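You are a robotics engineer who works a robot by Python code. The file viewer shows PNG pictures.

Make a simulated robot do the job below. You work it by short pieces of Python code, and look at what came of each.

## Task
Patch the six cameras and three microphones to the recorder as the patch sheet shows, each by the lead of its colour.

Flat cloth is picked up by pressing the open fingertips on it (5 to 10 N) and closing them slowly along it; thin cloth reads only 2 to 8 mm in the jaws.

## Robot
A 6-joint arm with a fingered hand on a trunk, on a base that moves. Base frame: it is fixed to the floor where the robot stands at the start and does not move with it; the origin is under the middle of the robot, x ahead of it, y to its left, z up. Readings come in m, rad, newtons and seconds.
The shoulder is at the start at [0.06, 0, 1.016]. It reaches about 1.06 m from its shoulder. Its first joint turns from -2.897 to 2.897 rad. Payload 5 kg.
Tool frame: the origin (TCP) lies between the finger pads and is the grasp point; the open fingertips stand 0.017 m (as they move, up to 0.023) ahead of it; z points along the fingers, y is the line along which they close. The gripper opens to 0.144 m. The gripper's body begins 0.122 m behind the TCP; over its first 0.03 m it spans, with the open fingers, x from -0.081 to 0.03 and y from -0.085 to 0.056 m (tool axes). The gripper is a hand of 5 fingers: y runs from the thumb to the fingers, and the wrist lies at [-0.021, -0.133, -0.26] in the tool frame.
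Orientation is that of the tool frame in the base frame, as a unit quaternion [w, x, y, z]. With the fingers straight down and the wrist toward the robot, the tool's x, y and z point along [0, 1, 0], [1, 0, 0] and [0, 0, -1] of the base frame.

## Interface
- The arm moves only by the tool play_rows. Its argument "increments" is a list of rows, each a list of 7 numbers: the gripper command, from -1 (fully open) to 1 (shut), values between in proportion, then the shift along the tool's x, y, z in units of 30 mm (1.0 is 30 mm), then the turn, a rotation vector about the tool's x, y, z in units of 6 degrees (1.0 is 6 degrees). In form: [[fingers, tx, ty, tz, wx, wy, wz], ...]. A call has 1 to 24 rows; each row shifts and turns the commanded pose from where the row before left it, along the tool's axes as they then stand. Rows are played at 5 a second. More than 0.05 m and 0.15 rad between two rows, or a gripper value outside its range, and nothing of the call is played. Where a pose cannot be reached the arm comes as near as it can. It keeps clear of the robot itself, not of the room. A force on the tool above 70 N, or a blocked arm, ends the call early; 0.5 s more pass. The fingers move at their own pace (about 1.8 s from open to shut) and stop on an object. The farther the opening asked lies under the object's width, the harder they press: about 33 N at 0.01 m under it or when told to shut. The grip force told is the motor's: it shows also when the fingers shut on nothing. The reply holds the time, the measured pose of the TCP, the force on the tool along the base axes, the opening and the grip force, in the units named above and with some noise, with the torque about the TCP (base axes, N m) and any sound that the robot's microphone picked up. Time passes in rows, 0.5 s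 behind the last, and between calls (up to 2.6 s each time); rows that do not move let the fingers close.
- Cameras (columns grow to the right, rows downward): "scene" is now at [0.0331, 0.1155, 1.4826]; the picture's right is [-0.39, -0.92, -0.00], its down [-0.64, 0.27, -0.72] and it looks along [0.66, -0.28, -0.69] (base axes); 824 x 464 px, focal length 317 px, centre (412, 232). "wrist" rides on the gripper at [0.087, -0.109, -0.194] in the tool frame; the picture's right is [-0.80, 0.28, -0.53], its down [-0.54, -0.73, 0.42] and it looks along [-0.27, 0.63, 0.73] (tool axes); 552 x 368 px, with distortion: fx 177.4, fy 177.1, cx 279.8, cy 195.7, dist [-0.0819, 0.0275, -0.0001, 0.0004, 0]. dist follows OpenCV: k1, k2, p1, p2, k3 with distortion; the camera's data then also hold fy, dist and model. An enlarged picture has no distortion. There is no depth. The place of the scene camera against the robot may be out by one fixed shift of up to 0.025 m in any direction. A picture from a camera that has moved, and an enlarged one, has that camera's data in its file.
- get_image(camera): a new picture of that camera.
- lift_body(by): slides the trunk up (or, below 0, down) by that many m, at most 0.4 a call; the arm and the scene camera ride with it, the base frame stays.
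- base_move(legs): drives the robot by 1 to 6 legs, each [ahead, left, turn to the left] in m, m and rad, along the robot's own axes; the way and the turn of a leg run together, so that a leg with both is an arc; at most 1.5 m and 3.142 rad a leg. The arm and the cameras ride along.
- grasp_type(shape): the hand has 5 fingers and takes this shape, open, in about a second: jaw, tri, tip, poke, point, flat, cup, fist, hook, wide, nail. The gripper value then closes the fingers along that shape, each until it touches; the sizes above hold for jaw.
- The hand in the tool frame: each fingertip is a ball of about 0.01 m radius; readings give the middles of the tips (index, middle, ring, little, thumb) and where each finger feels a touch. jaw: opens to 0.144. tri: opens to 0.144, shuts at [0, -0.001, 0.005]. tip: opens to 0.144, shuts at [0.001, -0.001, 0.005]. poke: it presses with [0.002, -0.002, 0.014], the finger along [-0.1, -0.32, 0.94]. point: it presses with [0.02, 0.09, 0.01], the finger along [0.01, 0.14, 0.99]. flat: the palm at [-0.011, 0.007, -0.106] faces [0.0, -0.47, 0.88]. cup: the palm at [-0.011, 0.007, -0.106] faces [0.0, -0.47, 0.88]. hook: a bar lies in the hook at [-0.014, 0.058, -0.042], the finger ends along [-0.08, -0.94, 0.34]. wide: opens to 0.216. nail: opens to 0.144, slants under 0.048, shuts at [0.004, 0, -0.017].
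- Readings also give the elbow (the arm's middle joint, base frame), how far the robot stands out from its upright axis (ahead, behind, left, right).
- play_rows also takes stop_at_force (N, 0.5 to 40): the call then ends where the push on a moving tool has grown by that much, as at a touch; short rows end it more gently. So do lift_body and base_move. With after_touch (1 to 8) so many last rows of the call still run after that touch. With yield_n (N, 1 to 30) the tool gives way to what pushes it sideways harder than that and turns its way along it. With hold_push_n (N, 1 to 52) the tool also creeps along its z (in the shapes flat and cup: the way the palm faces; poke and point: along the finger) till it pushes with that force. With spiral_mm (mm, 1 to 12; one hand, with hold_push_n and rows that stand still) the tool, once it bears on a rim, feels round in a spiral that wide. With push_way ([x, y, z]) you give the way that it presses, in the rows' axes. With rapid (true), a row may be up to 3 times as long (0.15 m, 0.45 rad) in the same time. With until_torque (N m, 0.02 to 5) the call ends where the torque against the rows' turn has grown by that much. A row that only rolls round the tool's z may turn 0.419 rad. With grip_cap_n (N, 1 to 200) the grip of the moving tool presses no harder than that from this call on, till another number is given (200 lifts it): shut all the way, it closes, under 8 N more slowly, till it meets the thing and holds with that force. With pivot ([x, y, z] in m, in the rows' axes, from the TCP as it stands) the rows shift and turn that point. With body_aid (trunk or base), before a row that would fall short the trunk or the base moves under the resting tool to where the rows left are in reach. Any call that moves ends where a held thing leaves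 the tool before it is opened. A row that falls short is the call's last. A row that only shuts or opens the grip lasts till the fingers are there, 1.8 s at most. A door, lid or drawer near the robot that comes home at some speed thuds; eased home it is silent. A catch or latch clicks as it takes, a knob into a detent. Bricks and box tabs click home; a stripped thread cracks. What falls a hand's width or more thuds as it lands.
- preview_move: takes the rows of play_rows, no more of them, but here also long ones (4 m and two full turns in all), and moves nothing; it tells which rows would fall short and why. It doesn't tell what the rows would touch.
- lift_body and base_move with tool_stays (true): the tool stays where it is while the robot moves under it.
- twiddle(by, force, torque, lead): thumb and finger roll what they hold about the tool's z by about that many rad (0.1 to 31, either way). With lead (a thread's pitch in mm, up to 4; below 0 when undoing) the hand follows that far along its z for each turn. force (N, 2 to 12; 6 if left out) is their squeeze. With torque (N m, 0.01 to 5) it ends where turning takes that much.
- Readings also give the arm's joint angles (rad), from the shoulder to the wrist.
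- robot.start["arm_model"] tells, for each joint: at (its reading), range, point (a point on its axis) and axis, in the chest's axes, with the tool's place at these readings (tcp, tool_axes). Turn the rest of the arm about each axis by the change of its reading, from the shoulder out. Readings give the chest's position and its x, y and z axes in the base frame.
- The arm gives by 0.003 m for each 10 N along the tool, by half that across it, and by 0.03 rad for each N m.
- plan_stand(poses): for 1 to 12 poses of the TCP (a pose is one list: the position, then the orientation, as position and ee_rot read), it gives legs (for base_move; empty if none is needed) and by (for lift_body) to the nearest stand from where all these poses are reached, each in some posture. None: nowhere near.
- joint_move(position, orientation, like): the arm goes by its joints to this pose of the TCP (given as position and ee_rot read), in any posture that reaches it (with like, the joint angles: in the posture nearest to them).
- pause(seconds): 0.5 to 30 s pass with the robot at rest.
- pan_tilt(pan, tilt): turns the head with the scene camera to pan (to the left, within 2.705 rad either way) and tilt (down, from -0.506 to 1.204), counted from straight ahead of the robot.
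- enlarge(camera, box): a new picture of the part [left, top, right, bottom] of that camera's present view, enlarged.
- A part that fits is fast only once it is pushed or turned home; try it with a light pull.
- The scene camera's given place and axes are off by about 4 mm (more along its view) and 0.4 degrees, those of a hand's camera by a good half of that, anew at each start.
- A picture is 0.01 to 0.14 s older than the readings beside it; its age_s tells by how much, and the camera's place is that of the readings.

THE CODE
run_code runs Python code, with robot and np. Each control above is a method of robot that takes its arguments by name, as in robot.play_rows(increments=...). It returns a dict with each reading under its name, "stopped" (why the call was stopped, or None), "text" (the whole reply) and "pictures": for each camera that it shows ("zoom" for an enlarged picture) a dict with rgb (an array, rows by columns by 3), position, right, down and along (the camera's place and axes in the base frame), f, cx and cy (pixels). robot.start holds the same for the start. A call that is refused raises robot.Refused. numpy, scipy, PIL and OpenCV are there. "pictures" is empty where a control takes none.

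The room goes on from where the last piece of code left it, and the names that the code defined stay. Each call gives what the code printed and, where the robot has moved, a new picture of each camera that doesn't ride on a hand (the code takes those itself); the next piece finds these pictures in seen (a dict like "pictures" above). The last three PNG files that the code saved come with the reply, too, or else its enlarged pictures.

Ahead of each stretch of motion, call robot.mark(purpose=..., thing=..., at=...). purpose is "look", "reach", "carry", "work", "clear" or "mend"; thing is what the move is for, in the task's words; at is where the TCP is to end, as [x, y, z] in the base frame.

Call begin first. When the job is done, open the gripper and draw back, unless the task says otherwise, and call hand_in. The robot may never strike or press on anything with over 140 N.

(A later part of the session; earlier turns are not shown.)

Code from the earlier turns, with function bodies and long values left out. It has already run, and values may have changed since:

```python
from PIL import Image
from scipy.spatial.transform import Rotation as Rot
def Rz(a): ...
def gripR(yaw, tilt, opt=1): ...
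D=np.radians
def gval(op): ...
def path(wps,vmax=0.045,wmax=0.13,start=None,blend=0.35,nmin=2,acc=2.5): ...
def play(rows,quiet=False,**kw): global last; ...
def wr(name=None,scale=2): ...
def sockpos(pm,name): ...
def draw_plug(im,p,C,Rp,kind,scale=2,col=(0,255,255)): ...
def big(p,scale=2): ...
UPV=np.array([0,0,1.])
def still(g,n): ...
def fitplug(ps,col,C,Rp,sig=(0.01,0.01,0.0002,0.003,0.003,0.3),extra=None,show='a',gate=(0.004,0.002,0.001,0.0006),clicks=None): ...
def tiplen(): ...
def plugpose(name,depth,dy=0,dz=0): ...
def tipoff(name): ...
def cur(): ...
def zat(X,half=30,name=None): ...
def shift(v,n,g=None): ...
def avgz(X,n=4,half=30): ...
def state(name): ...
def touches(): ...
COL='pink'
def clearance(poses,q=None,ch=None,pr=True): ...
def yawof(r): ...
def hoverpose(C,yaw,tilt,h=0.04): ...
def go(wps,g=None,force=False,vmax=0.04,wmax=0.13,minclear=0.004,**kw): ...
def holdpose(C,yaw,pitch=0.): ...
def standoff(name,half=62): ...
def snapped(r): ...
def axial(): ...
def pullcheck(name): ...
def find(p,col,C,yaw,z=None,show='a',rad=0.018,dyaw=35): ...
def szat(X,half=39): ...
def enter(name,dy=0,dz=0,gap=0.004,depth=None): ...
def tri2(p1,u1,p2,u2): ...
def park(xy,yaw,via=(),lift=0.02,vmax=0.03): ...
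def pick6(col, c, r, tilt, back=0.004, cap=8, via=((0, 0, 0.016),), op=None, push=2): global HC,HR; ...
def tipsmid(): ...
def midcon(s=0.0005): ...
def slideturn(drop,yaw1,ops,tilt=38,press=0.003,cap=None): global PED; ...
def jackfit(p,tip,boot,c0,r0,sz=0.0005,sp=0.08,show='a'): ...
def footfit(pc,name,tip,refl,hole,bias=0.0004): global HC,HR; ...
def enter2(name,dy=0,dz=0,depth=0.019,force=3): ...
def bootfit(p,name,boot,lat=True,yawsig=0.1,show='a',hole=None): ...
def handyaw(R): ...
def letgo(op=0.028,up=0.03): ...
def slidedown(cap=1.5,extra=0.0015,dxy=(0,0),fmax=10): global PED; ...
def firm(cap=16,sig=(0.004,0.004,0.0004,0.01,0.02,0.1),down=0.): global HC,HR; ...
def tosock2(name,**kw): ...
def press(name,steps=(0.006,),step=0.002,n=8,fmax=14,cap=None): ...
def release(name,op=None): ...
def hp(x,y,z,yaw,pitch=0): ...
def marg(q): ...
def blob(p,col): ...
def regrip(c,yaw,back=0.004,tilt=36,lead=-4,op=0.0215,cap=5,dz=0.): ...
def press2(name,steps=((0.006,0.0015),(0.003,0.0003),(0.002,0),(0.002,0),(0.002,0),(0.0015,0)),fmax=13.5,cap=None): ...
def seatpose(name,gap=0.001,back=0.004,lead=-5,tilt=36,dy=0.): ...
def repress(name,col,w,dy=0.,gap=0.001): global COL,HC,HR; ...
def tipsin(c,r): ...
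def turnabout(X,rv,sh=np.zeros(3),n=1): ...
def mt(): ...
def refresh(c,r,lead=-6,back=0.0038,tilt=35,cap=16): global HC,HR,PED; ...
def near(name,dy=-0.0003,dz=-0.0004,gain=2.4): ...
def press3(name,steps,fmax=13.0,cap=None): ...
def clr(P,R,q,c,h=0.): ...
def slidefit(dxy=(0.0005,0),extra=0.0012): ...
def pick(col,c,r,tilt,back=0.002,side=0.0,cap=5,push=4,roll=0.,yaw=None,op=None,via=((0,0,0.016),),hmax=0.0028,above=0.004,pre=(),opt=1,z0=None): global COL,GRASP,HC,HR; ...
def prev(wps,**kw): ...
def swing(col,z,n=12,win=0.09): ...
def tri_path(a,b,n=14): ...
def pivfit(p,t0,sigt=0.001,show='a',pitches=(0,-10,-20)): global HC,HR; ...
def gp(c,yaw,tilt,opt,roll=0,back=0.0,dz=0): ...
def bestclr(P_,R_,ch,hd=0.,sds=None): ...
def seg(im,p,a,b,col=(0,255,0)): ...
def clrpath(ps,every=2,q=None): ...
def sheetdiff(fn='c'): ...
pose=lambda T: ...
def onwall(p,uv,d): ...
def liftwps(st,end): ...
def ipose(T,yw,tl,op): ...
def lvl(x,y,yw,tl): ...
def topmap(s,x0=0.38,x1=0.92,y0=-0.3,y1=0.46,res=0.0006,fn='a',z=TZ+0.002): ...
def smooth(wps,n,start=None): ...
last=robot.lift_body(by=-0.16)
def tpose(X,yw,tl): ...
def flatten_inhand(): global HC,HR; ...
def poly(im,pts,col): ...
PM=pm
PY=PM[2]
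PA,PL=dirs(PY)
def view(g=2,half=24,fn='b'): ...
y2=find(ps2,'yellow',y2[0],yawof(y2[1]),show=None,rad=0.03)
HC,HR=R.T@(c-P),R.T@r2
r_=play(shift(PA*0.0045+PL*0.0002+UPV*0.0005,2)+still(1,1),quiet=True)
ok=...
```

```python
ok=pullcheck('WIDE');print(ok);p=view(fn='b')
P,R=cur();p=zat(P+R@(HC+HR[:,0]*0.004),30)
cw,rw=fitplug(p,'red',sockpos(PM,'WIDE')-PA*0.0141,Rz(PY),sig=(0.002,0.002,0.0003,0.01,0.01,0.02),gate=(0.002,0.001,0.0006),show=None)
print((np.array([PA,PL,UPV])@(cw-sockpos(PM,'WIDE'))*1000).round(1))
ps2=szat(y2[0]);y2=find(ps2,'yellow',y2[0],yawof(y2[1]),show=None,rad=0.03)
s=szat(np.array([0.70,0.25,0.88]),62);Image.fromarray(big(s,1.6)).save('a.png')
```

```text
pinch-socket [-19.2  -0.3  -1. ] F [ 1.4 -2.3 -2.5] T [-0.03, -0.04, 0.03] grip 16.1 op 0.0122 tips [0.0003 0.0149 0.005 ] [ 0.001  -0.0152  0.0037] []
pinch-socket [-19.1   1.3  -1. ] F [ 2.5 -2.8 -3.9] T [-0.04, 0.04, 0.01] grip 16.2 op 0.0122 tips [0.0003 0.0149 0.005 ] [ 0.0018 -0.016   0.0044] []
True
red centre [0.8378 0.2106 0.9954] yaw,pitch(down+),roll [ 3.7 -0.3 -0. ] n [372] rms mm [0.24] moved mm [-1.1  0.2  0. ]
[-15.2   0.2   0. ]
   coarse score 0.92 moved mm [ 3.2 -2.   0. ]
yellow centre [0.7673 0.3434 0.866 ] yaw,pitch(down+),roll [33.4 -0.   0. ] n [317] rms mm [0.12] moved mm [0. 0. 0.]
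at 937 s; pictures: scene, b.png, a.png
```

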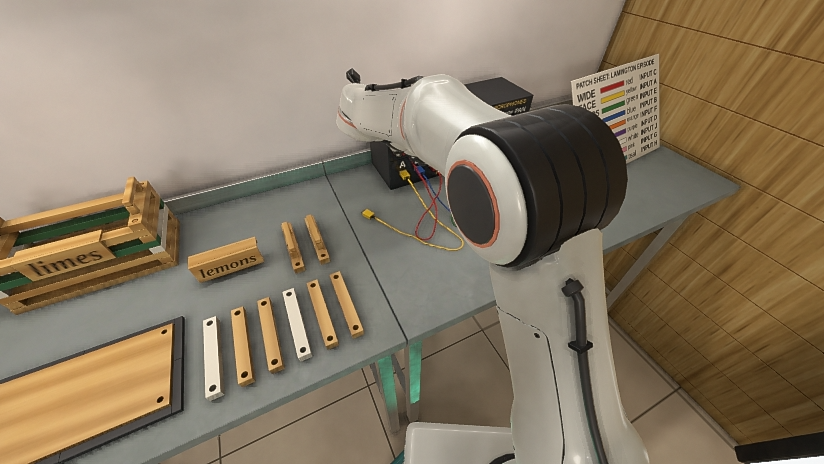

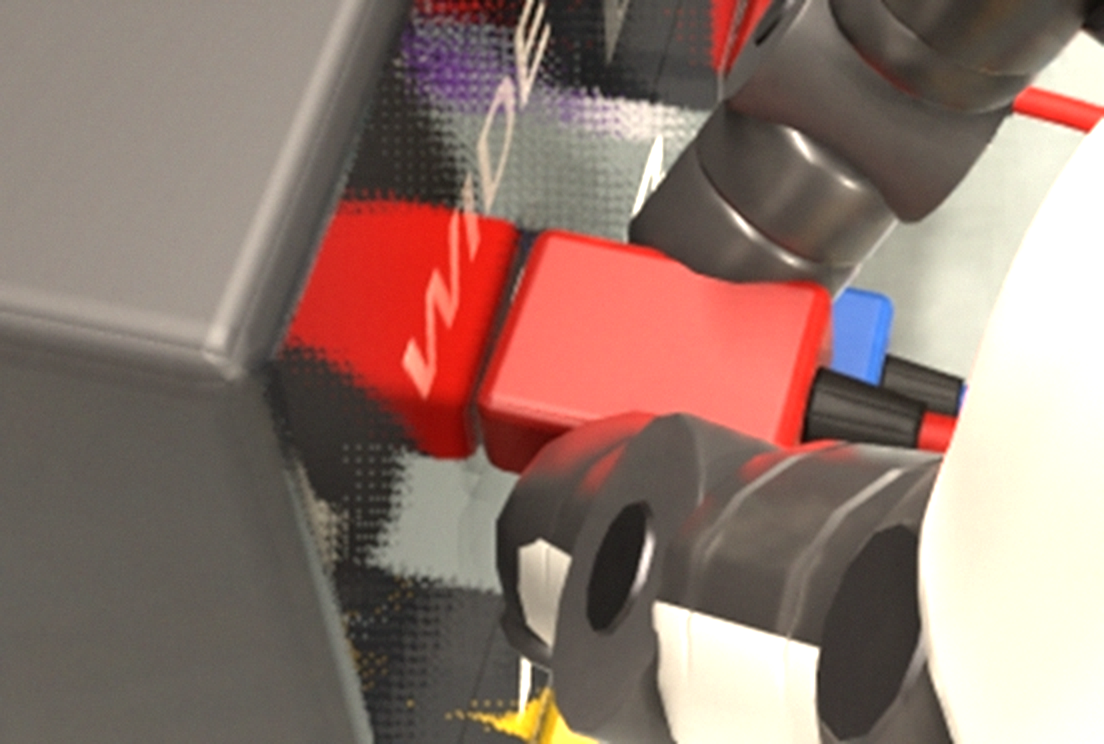

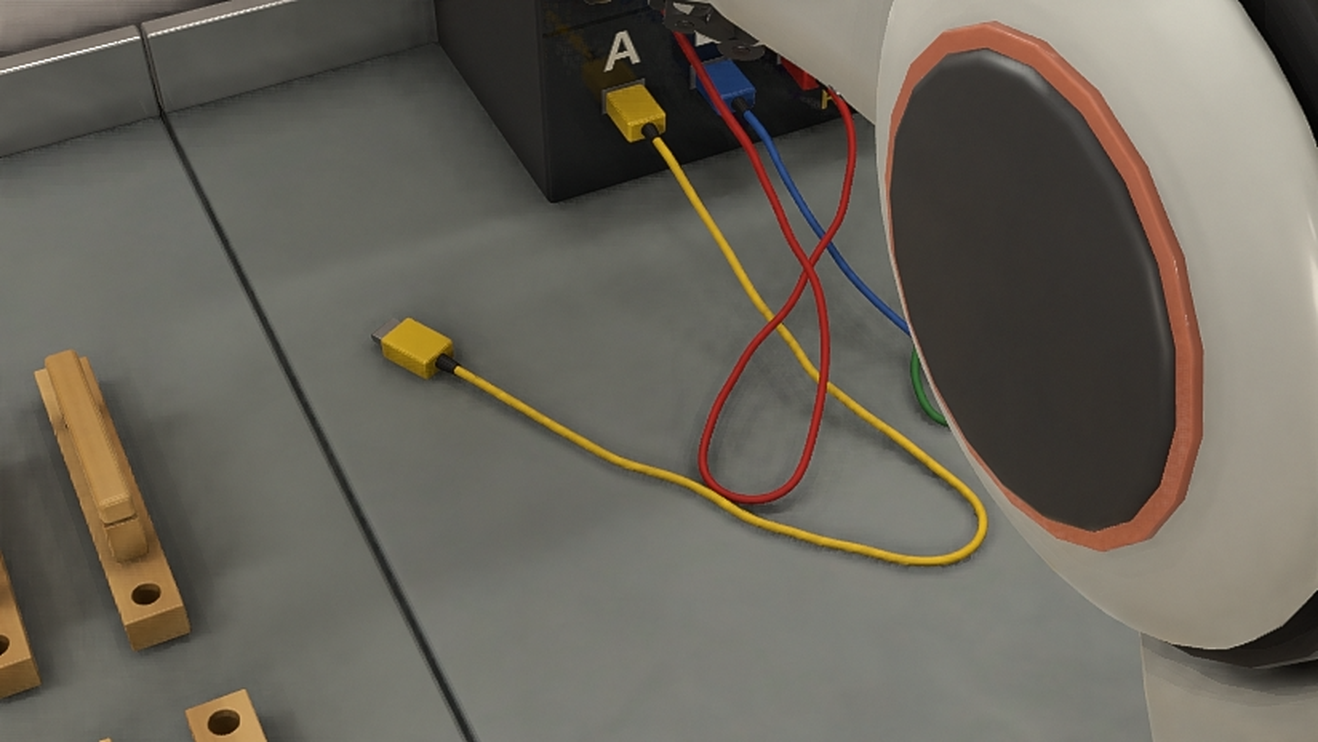

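```python
P,R=cur();w=(P-R[:,2]*0.035+UPV*0.004,R)
hv=hoverpose(y2[0],yawof(y2[1])-D(2),D(36),0.03)
mid=(np.array([0.765,0.29,1.01]),gripR(D(20),D(36)))
mid2=(hv[0]+np.array([0.0,-0.008,0.04]),gripR(D(30),D(36)))
ps=path([w,mid,mid2,hv],vmax=0.03);best,we,q=clearance(ps);print(len(ps))
if ok and we<0.002 and min(v[0] for v in best.values())>0.0:
    w=release('WIDE',op=0.026)
    robot.mark(purpose='reach',thing='free yellow plug on the table',at=list(map(float,hv[0])))
    r_=go([w,mid,mid2,hv],g=gval(0.026),minclear=0.0,vmax=0.03)
    wr();wr('c');p=zat(y2[0],30);y2=find(p,'yellow',y2[0],yawof(y2[1]))
    pz=zat(sockpos(PM,'WIDE')-0.014*PA,22);im=np.clip(big(pz).astype(float)*1.6,0,255).astype(np.uint8);draw_plug(im,pz,cw,rw,'h');Image.fromarray(im).save('b.png')
```

```text
ikerr 0.0000 maxdj 0.14 q [-0.57  0.26  0.    2.05 -1.6   0.44  2.6 ] j2min 0.18 {'panel': (0.014, 'ttip', 0), 'table': (0.047, 'iDIP', 9)}
10
ikerr 0.0000 maxdj 0.13 q [-0.57  0.26  0.    2.05 -1.6   0.44  2.59] j2min 0.18 {'panel': (0.014, 'ttip', 0), 'table': (0.047, 'iDIP', 10)}
t 941.6 | position [0.7452, 0.3407, 0.9064] | ee_rot [-0.082, 0.915, 0.257, 0.3] | ft_force [-0.5, -0.4, -0.6] | ft_torque [0.01, -0.01, 0.03] | opening 0.027 | finger_force 0.2 | joint angles [-0.572, 0.253, 0.0, 2.053, -1.611, 0.447, 2.606]
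   > joints allow a turn about the tool's z of: [3.316, 0.0]
   tips [0.0005, 0.0234, 0.0059] [-0.0004, -0.0237, 0.0048] stopped: None
   coarse score 0.81 moved mm [0.4 0.1 0. ]
yellow centre [0.7678 0.3436 0.866 ] yaw,pitch(down+),roll [33.1  0.   0. ] n [467] rms mm [0.18] moved mm [0.2 0.  0. ]
at 942 s; pictures: scene, c.png, a.png, b.png
```

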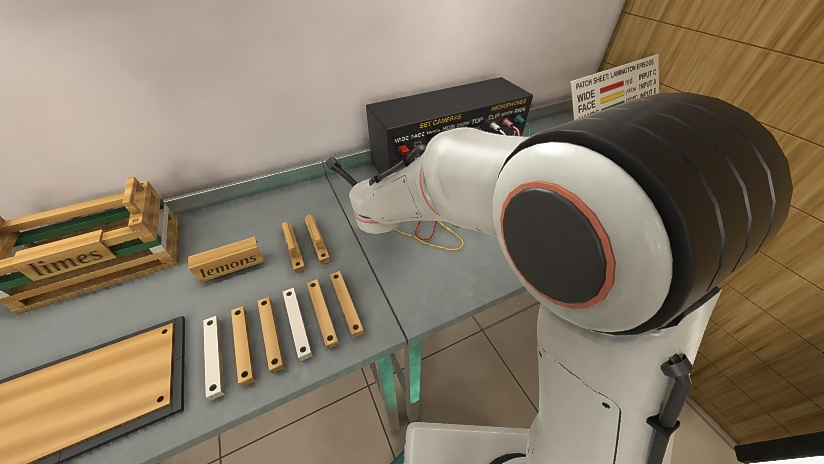

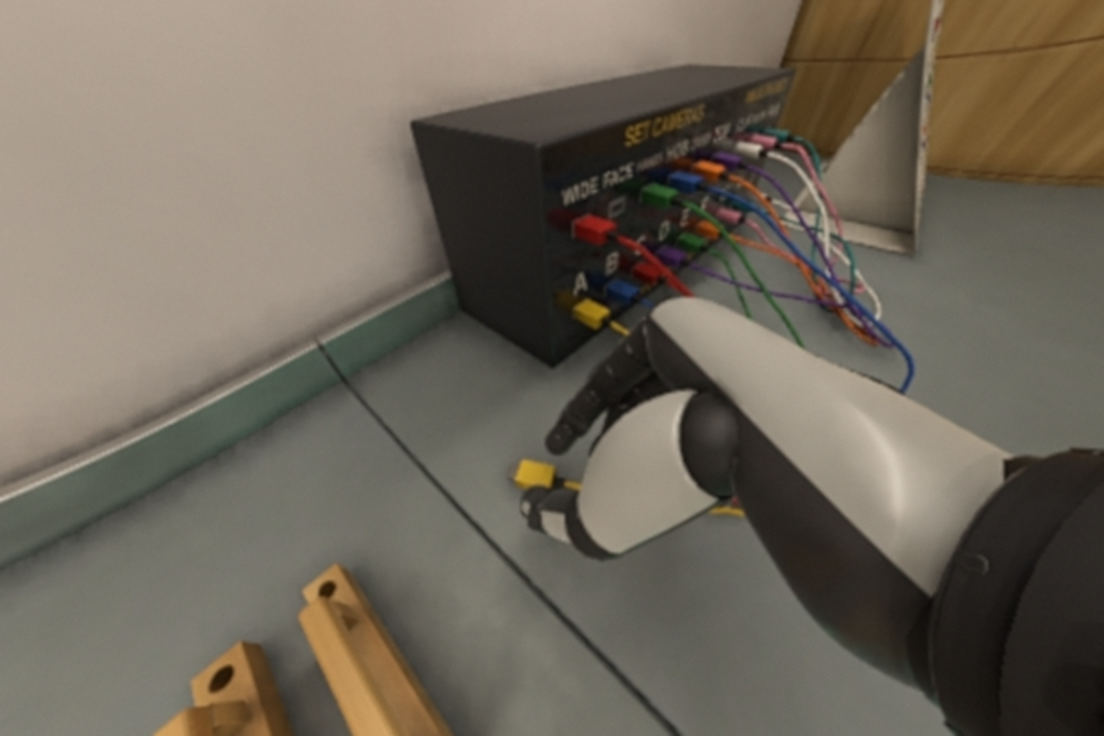

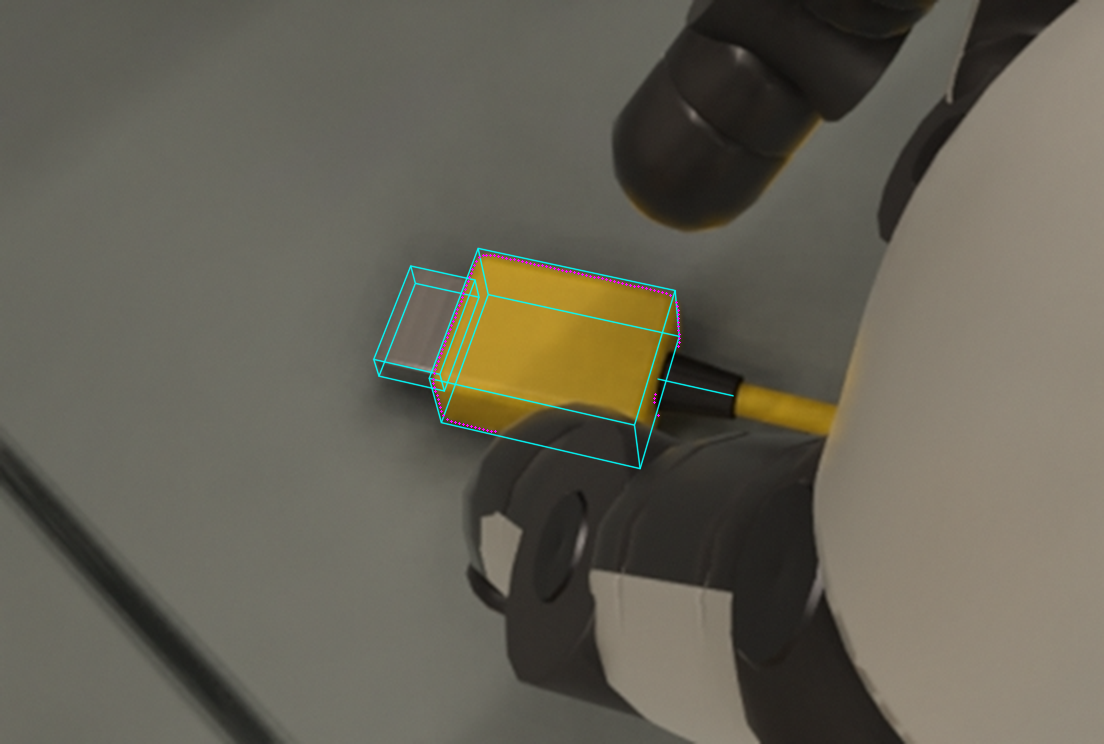

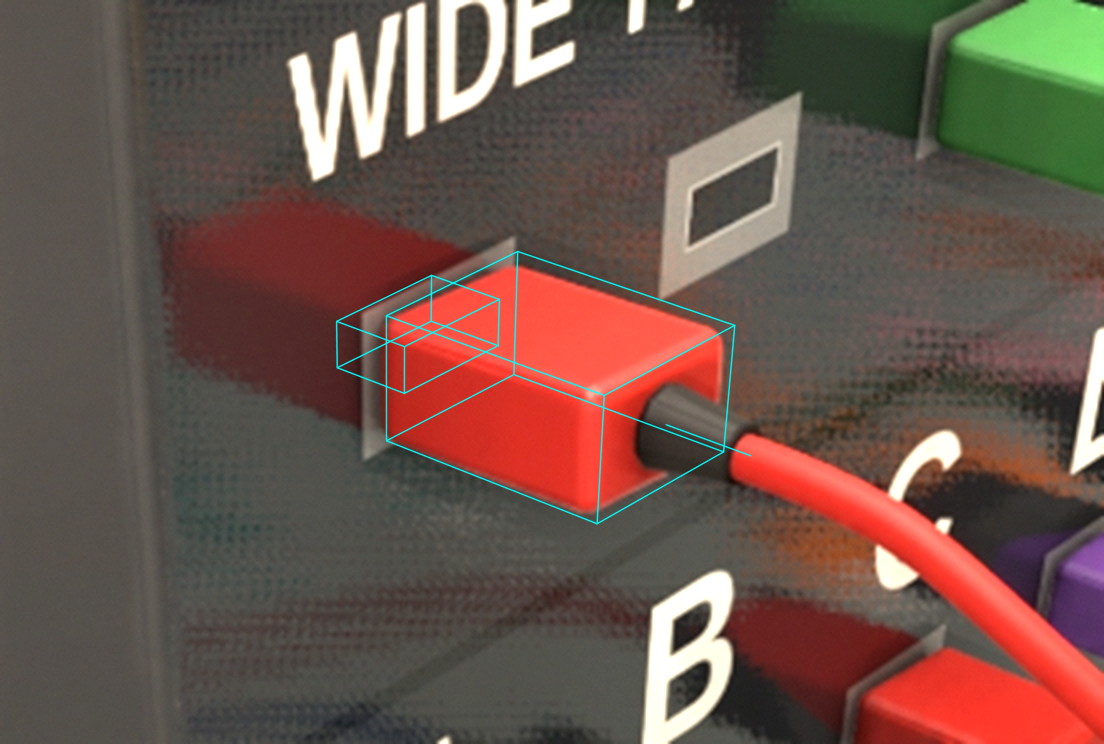

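```python
pick('yellow',*y2,D(36),back=0.0018,cap=6,op=0.025,yaw=yawof(y2[1])-D(2),via=((0,0,0.014),))
```

```text
ikerr 0.0000 maxdj 0.04 q [-0.56  0.34  0.    2.01 -1.69  0.44  2.7 ] j2min 0.27 {'table': (0.023, 'iDIP', 3)}
   tips [[0.776, 0.3264, 0.8746], [0.7561, 0.3588, 0.8757]] touch [(0, [0.7718, 0.3341, 0.8724]), (4, [0.761, 0.351, 0.8717])]
   pinch height 0.0136 xy error [0.4 0.4]
   tips [[0.7757, 0.3274, 0.8745], [0.7569, 0.3578, 0.8748]] touch [(0, [0.7714, 0.3339, 0.873]), (4, [0.7595, 0.354, 0.8692])]
   grip 6.2 [0.0014, 0.017, 0.0044] [0.001, -0.0187, 0.004]
yellow centre [0.7677 0.3434 0.8662] yaw,pitch(down+),roll [33.3  0.1 -0.4] n [378] rms mm [0.25] moved mm [-0.2 -0.1  0.2]
   tips mid in plug [-1.7  0.4  8.1]
at 945 s; pictures: scene, a.png
```

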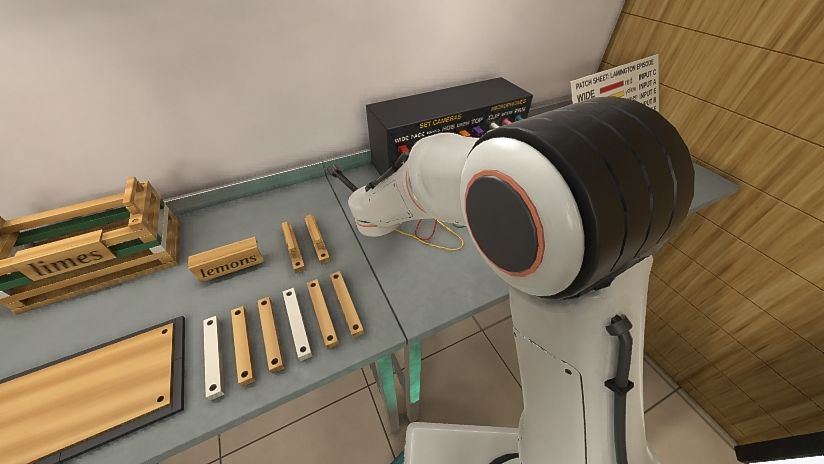

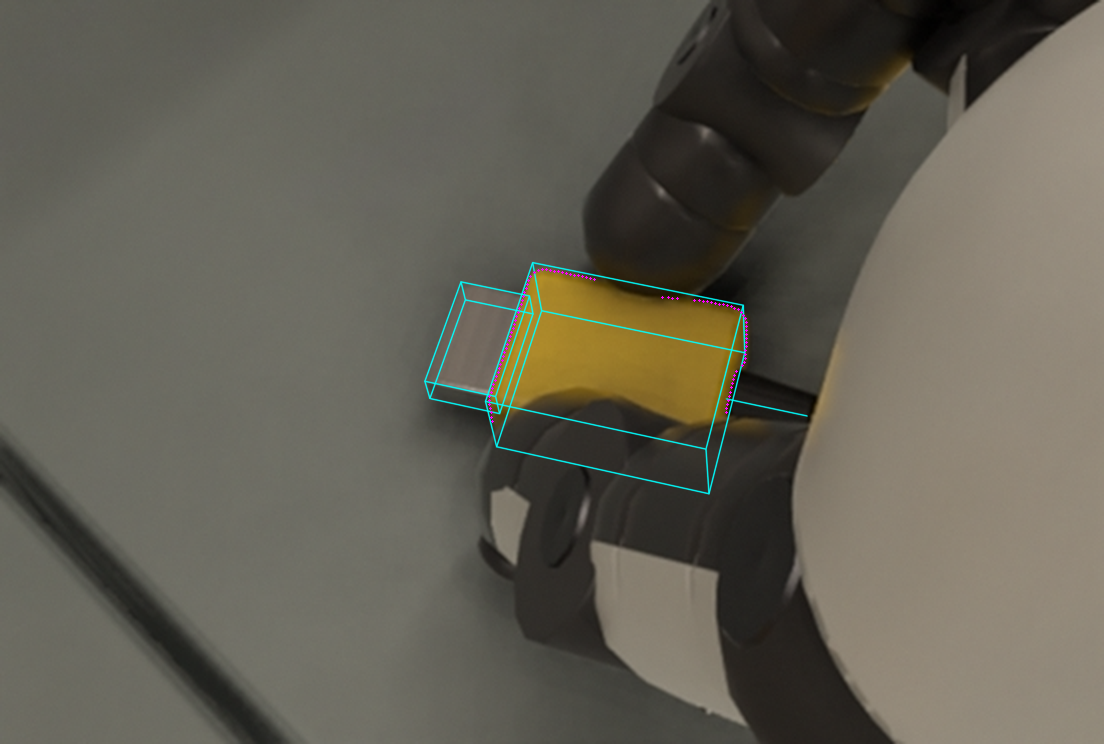

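```python
flatten_inhand()
S=sockpos(PM,'WIDE');Cw=S-PA*0.0146
Ct=S-PA*(tiplen()+0.005)+UPV*(0.012+0.006)
P,R=cur()
wps=[(P+0.04*UPV,R),holdpose(np.array([0.770,0.305,1.0]),D(28)),holdpose(np.array([0.795,0.232,1.04]),D(11)),holdpose(Ct+0.014*UPV-0.006*PA,PY),holdpose(Ct,PY)]
ps=path(wps,vmax=0.022);best,we,q=clearance(ps);print(len(ps),tiplen())
if we<0.002 and min(v[0] for v in best.values())>0.004:
    robot.mark(purpose='carry',thing='yellow plug, rested on the seated red plug for a deeper grip',at=list(map(float,wps[-1][0])))
    r_=go(wps,vmax=0.022);touches()
    for i in range(2): robot.get_image(camera='wrist')
    P,R=cur();p=zat(P+R@(HC+HR[:,0]*0.006),30)
    c,r=fitplug(p,'yellow',P+R@HC,R@HR,sig=(0.003,0.002,0.002,0.1,0.4,0.15),extra=midcon(0.001),gate=(0.003,0.0015,0.0007),show='b');tipsin(c,r)
    im=np.clip(big(p).astype(float)*1.7,0,255).astype(np.uint8);draw_plug(im,p,Cw,Rz(PY),'h',col=(0,255,0));Image.fromarray(im).save('a.png')
    print((np.array([PA,PL,UPV])@(c-S)*1000).round(1))
```

```text
ikerr 0.0000 maxdj 0.12 q [-0.48  0.39  0.    1.54 -1.2   1.    2.05] j2min 0.17 {'panel': (0.019, 'ttip', 14), 'table': (0.027, 'iDIP', 0)}
15 0.0224
ikerr 0.0000 maxdj 0.12 q [-0.48  0.39  0.    1.54 -1.2   1.    2.05] j2min 0.17 {'panel': (0.019, 'ttip', 14), 'table': (0.027, 'iDIP', 0)}
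t 949.0 | position [0.8214, 0.2074, 1.0229] | ee_rot [-0.008, 0.951, 0.022, 0.309] | ft_force [-0.5, -0.4, -0.1] | ft_torque [0.0, -0.01, -0.02] | opening 0.0129 | finger_force 5.8 | joint angles [-0.485, 0.389, 0.0, 1.543, -1.206, 0.995, 2.061]
   > touch: [[-0.0004, 0.0114, 0.0079], -, -, -, [-0.0011, -0.0099, 0.0081]]
   > joints allow a turn about the tool's z of: [2.443, -0.873]
   tips [0.0006, 0.0174, 0.0054] [0.001, -0.0186, 0.0047] stopped: None
   tips [[0.8259, 0.1902, 1.0189], [0.8241, 0.2262, 1.0197]] touch [(0, [0.8262, 0.1962, 1.0163]), (4, [0.8248, 0.2175, 1.0157])]
yellow centre [0.8267 0.2096 1.0125] yaw,pitch(down+),roll [ 4.6 -3.  -1. ] n [356] rms mm [0.11] moved mm [0.3 1.5 0.6]
   tips in plug (index, thumb) [[-2.1, -18.7, 6.9], [-0.9, 17.3, 8.3]] grip 5.8
[-26.3   0.2  17. ]
at 949 s; pictures: scene, b.png, a.png
```

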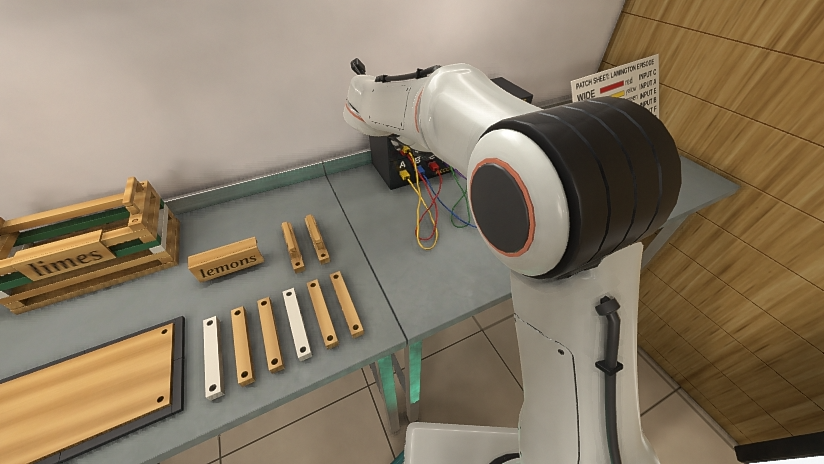

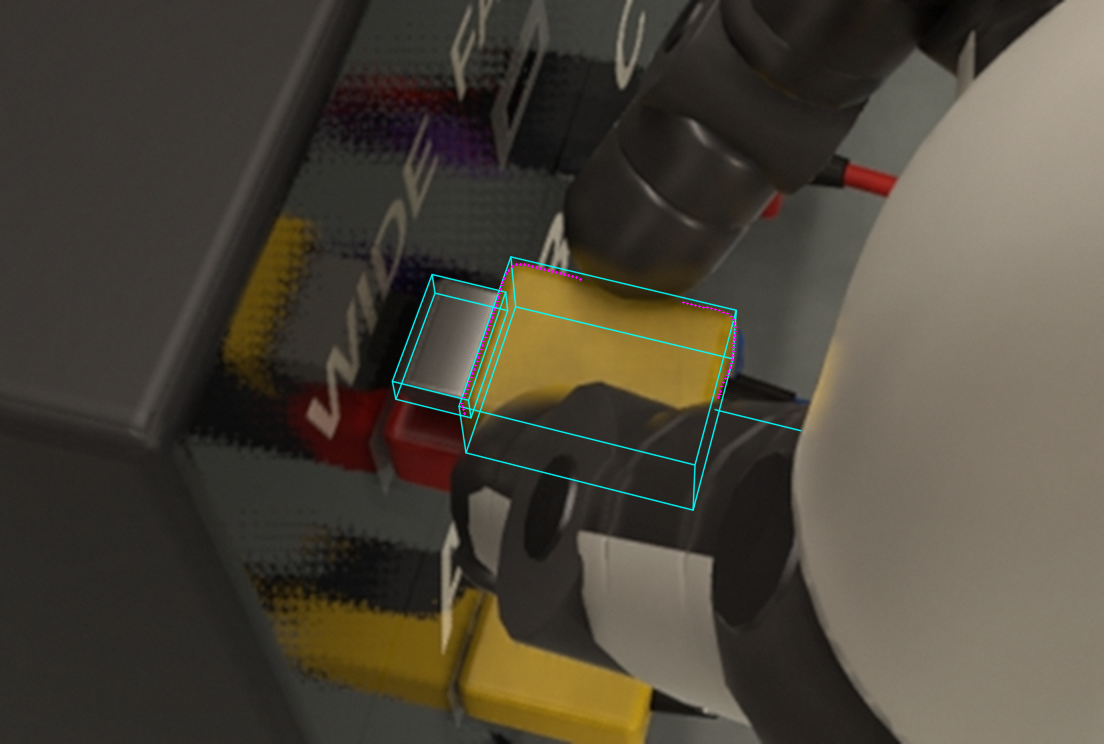

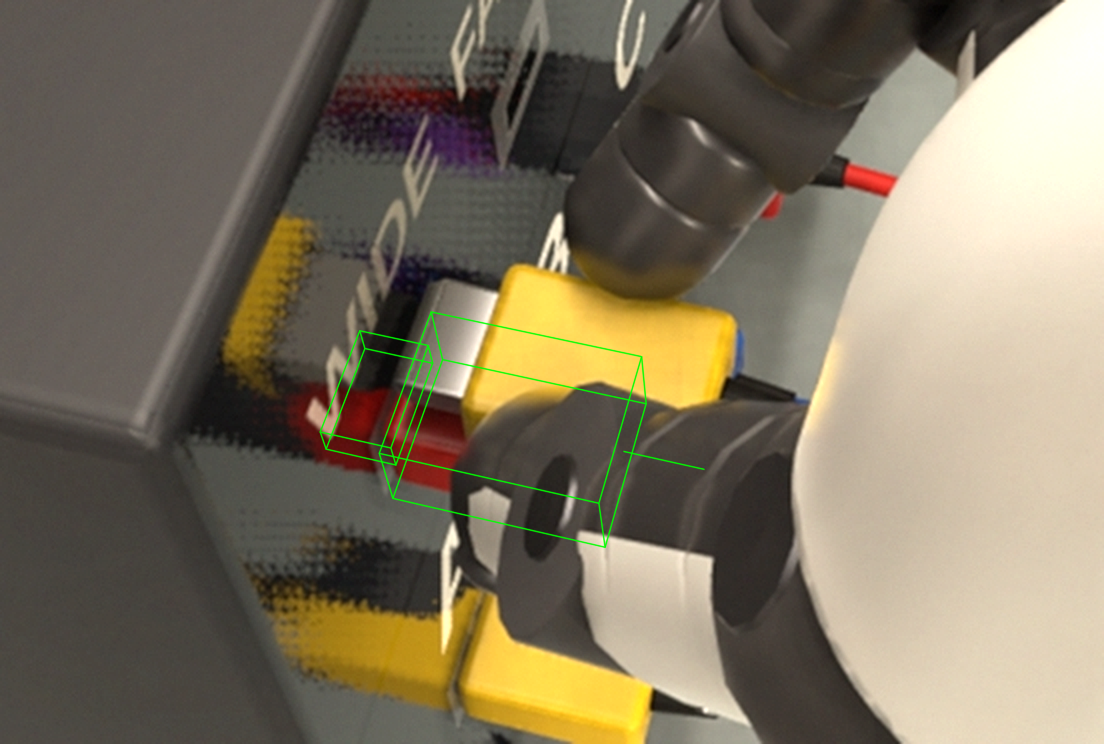

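```python
P,R=cur();HC,HR=R.T@(c-P),R.T@r
Cp=S-PA*0.0240-PL*0.0006+UPV*0.012;PED=(Cp,PY)
h=slidedown(cap=1.5,extra=0.0008,dxy=(0,0),fmax=8);print(last['fingertips'][0],last['fingertips'][4],last['opening'])
for i in range(2): robot.get_image(camera='wrist')
P,R=cur();p=zat(Cp+0.006*PA,28);m=tipsmid()
c,r=fitplug(p,COL,np.r_[(m+0.002*PA)[:2],Cp[2]],Rz(PY),sig=(0.004,0.003,0.0006,0.03,0.2,0.1),extra=midcon(0.001),gate=(0.003,0.0015,0.0007),show='b');tipsin(c,r)
im=np.clip(big(p).astype(float)*1.7,0,255).astype(np.uint8);Image.fromarray(im).save('a.png')
print((np.array([PA,PL,UPV])@(c-S)*1000).round(1))
```

```text
tips [[0.8279, 0.1916, 1.0052], [0.8255, 0.2286, 1.0072]] touch [(0, [0.828, 0.1994, 1.0047]), (4, [0.8259, 0.2186, 1.0074])]
   stopped False F [0.6, -0.5, 1.2] grip 1.4 tips above axis mm -1.2
[0.0006, 0.0174, 0.0054] [0.0013, -0.0197, 0.0034] 0.0162
yellow centre [0.827  0.2113 1.0071] yaw,pitch(down+),roll [ 4.  -7.6 -0.3] n [509] rms mm [0.1] moved mm [-0.9  1.3 -0.3]
   tips in plug (index, thumb) [[-1.4, -19.9, -2.2], [-1.0, 17.2, 0.0]] grip 1.4
[-25.9   1.8  11.7]
at 951 s; pictures: scene, b.png, a.png
```

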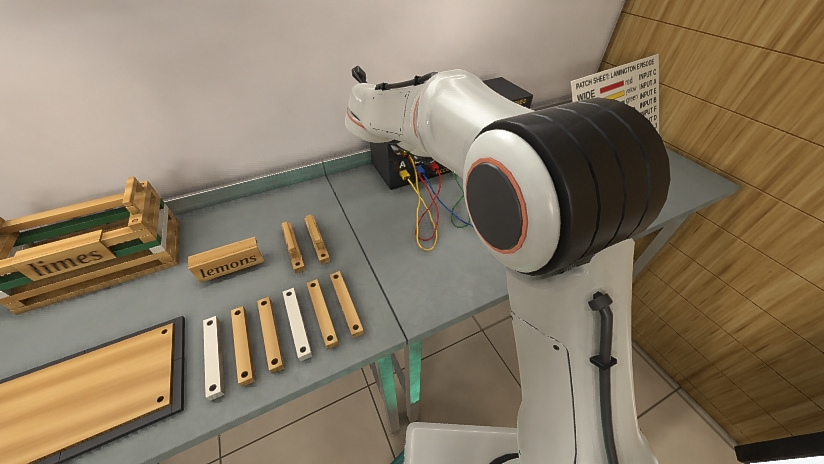

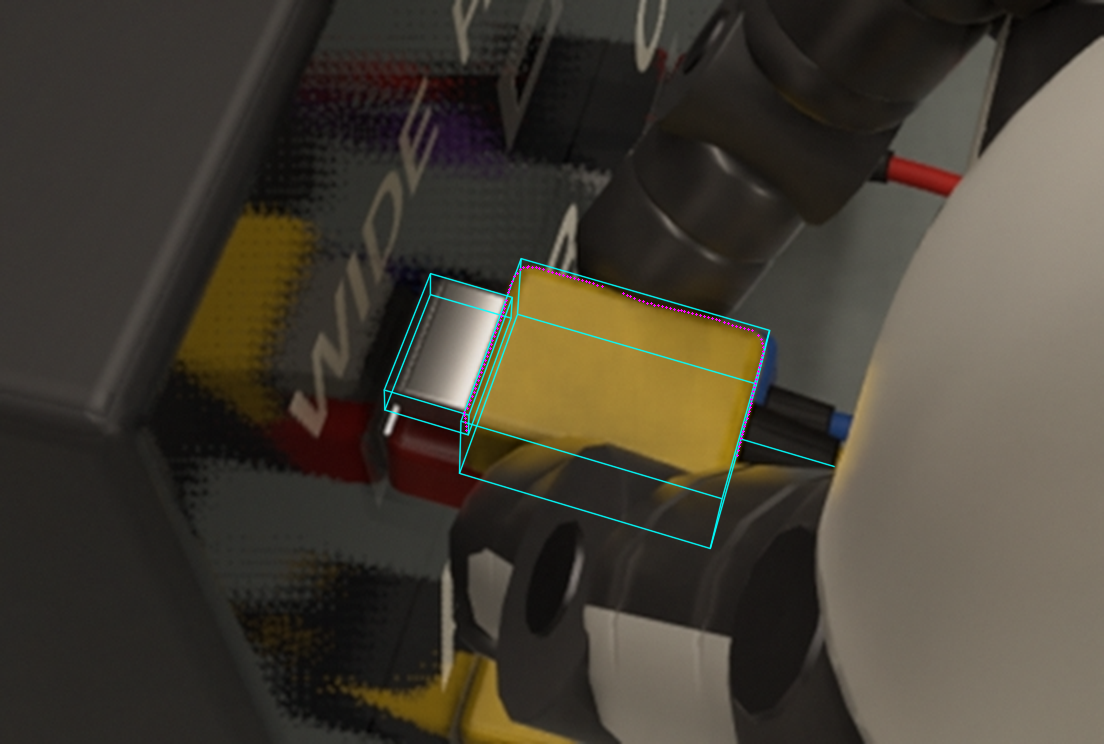

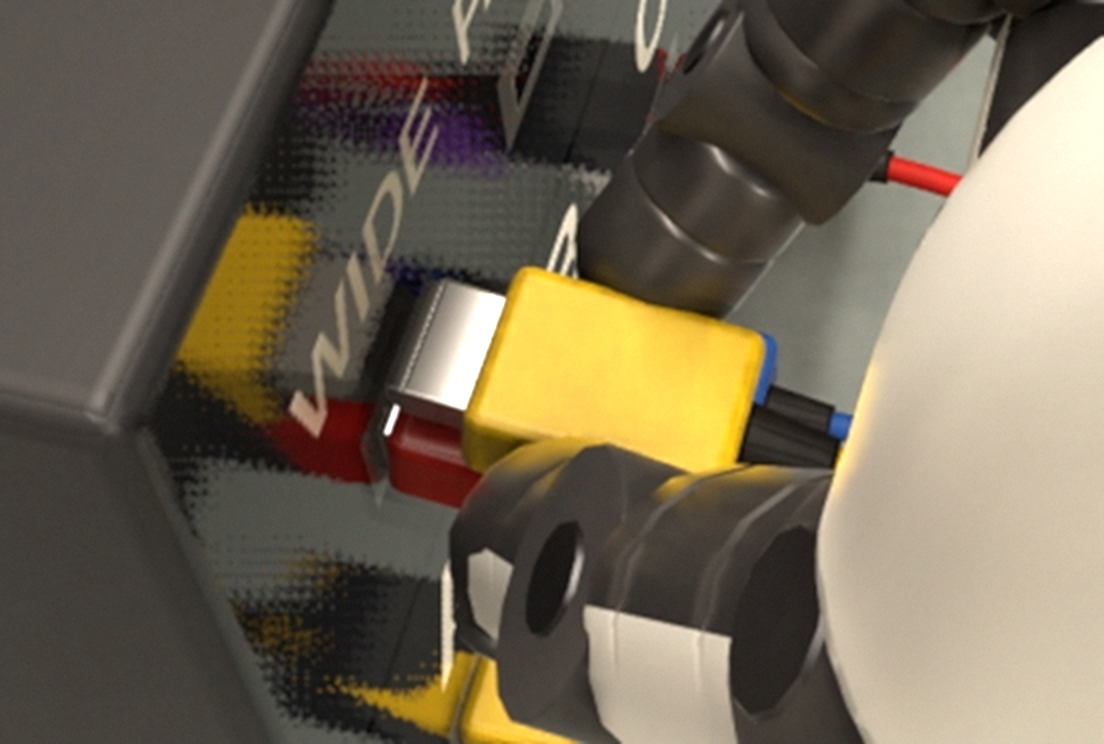

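```python
play(still(1,2),grip_cap_n=14,quiet=True);print('grip',last['finger_force'],last['ft_force'],last['fingertips'][0],last['fingertips'][4]);touches()
for i in range(3): robot.get_image(camera='wrist')
P,R=cur();p=avgz(Cp+0.006*PA,3,20);m=tipsmid()
c0=c.copy()
for pt in (-5,-15):
    c,r=fitplug(p,COL,np.r_[(m+0.001*PA)[:2],Cp[2]],Rz(PY)@Rot.from_rotvec([0,D(pt),0]).as_matrix(),sig=(0.004,0.003,0.0006,0.05,0.3,0.1),extra=midcon(0.001),gate=(0.003,0.0015,0.0007),show='b');tipsin(c,r)
im=np.clip(big(p).astype(float)*1.7,0,255).astype(np.uint8);Image.fromarray(im).save('a.png')
print((np.array([PA,PL,UPV])@(c-S)*1000).round(1))
```

```text
grip 6.2 [-0.7, -0.7, 0.2] [0.0005, 0.0161, 0.0067] [0.0013, -0.0197, 0.0034]
   tips [[0.8286, 0.1929, 1.0044], [0.8256, 0.2286, 1.0075]] touch [(0, [0.8274, 0.2004, 1.0054]), (4, [0.8258, 0.22, 1.0059])]
yellow centre [0.8262 0.2114 1.0071] yaw,pitch(down+),roll [ 4.  -7.6 -1.4] n [649] rms mm [0.25] moved mm [-1.1  0.8 -0.2]
   tips in plug (index, thumb) [[-0.1, -18.6, -3.5], [-0.2, 17.1, 0.6]] grip 6.2
yellow centre [0.8263 0.2115 1.0073] yaw,pitch(down+),roll [  5.3 -10.6   0.4] n [663] rms mm [0.25] moved mm [-1.   0.9  0.1]
   tips in plug (index, thumb) [[-0.8, -18.9, -3.0], [0.1, 17.0, -0.2]] grip 6.2
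[-26.6   2.1  11.9]
at 952 s; pictures: scene, b.png, a.png
```

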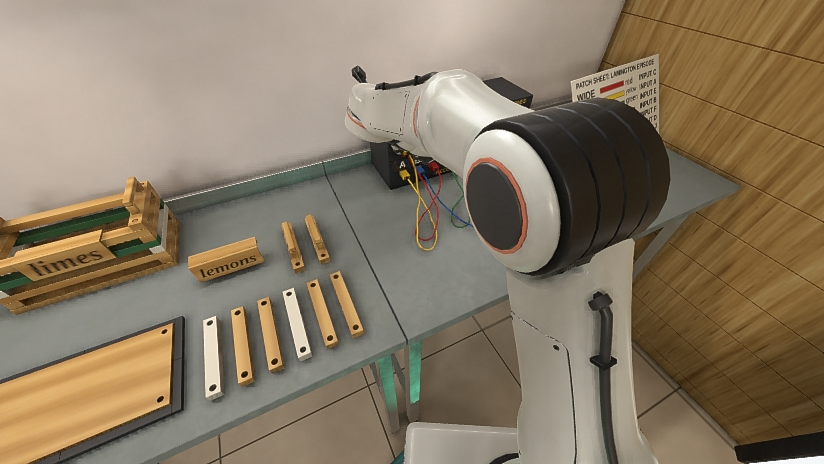

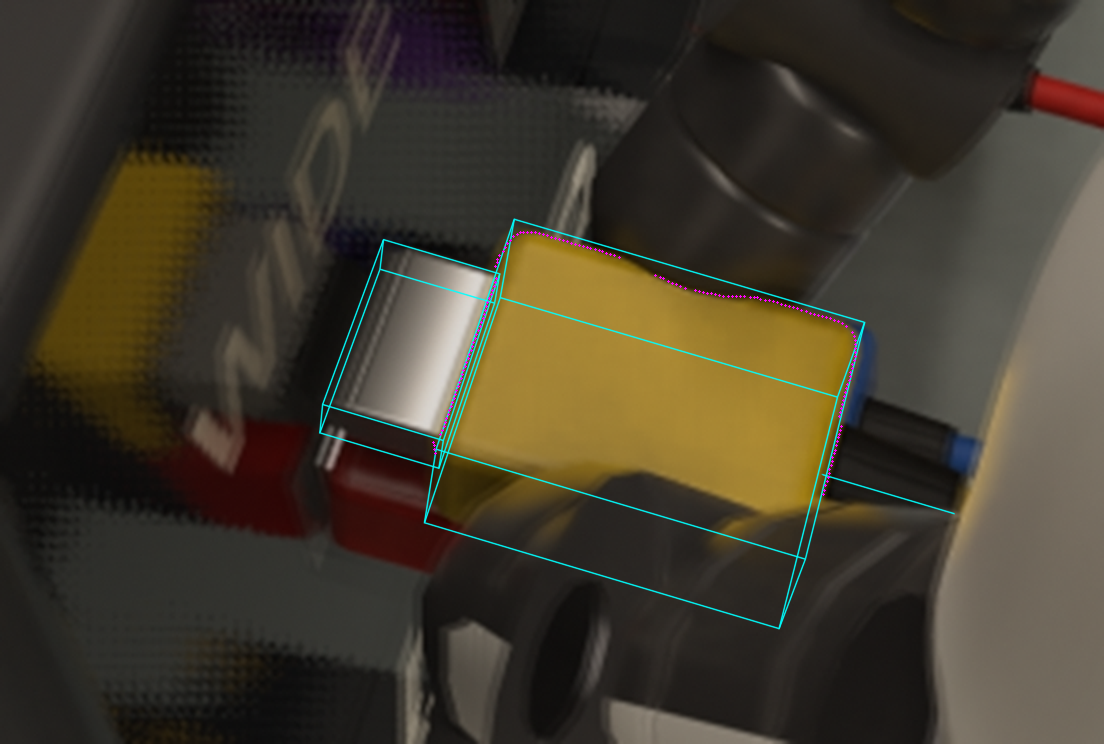

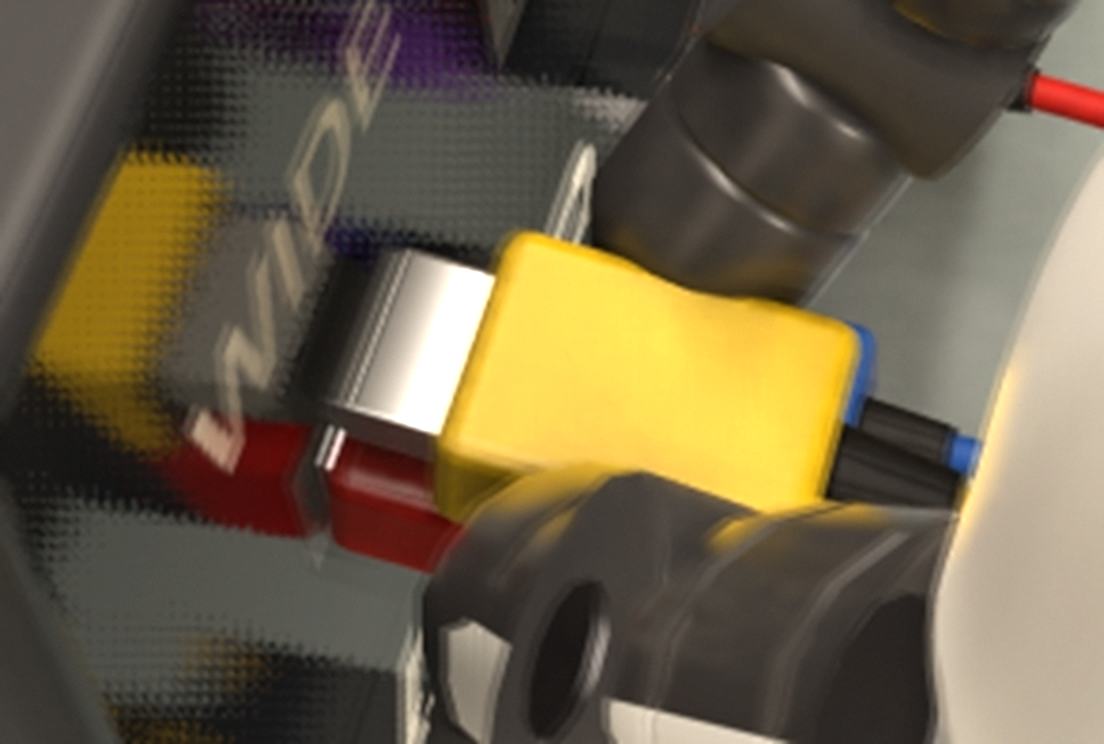

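```python
P,R=cur();r2=Rz(D(4.6))@Rot.from_rotvec([0,D(-9),0]).as_matrix()@Rot.from_rotvec([D(-0.4),0,0]).as_matrix()
c2=np.array([0.8263,0.2114,1.0072]);HC,HR=R.T@(c2-P),R.T@r2
T0y=((np.array(last['fingertips'])[[0,4]]@R.T+P-c2)@r2*1000).round(1).tolist();print(T0y)
sp,sr=plugpose('FACE',-0.008)
wps=[(P+0.014*UPV-0.005*PA,R),(sp+0.024*UPV-0.006*PA+0.004*PL,sr),(sp+0.008*UPV-0.003*PA,sr),(sp,sr)]
ps=path(wps,vmax=0.014,wmax=0.06);best,we,q=clearance(ps);print(len(ps));clearance([plugpose('FACE',0.0095)])
if we<0.002 and min(v[0] for v in best.values())>0.004:
    robot.mark(purpose='carry',thing='yellow plug to FACE',at=list(map(float,sp)))
    r_=go(wps,vmax=0.014,wmax=0.06,quiet=True);state('FACE')
    for i in range(2): robot.get_image(camera='wrist')
    p,c,r=standoff('FACE')
    P,R=cur();p=zat(P+R@(HC+HR[:,0]*0.008),34)
    res=pivfit(p,T0y,pitches=(0,-8),show='b')
    for c,r in res: print((np.array([PA,PL,UPV])@(c+r[:,0]*tiplen()-sockpos(PM,'FACE'))*1000).round(1), np.degrees(PY))
```

```text
[[-0.4, -18.7, -3.3], [-0.1, 17.1, 0.2]]
ikerr 0.0000 maxdj 0.10 q [-0.39  0.48  0.    1.41 -1.09  1.07  1.77] j2min 0.38 {'panel': (0.018, 'ttip', 0)}
8
ikerr 0.0000 maxdj 0.00 q [-0.4   0.53  0.    1.33 -1.08  1.09  1.74] j2min 0.53 {'panel': (0.003, 'ttip', 0)}
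ikerr 0.0000 maxdj 0.10 q [-0.39  0.48  0.    1.41 -1.09  1.07  1.77] j2min 0.38 {'panel': (0.018, 'ttip', 0)}
pinch-socket [-31.8  -2.4  -0.7] F [ 0.3 -0.4  0.4] T [0.0, -0.01, 0.0] grip 6.4 op 0.0138 tips [0.0008 0.017  0.0062] [ 0.0018 -0.018   0.004 ] []
  (camera and reading differ by mm [-0.4  2.2 -2. ] )
panel fit at FACE back -0.6 left -0.4 mm, yaw 4.92 deg, corr 0.28
  (camera and reading differ by mm [-0.4  2.2 -2. ] )
tip-socket mm [-8.6  0.7 -0.1]
  (camera and reading differ by mm [-0.4  2.2 -2. ] )
yellow centre [0.8261 0.1612 0.9949] yaw,pitch(down+),roll [ 4.5 -0.5 -1.8] n [360] rms mm [0.21] moved mm [ 0.1  0.9 -0.5]
   tips in plug (index, thumb) [[-0.8, -19.1, -3.0], [0.1, 15.8, 0.7]] grip 6.4
yellow centre [0.8261 0.1612 0.9949] yaw,pitch(down+),roll [ 4.6 -0.5 -1.8] n [359] rms mm [0.21] moved mm [ 0.2  0.9 -0.5]
   tips in plug (index, thumb) [[-0.8, -19.1, -3.0], [0.1, 15.8, 0.7]] grip 6.4
[-8.1  0.2 -0.3] 4.919992415604899
[-8.1  0.2 -0.3] 4.919992415604899
at 955 s; pictures: scene, c.png, a.png, b.png
```

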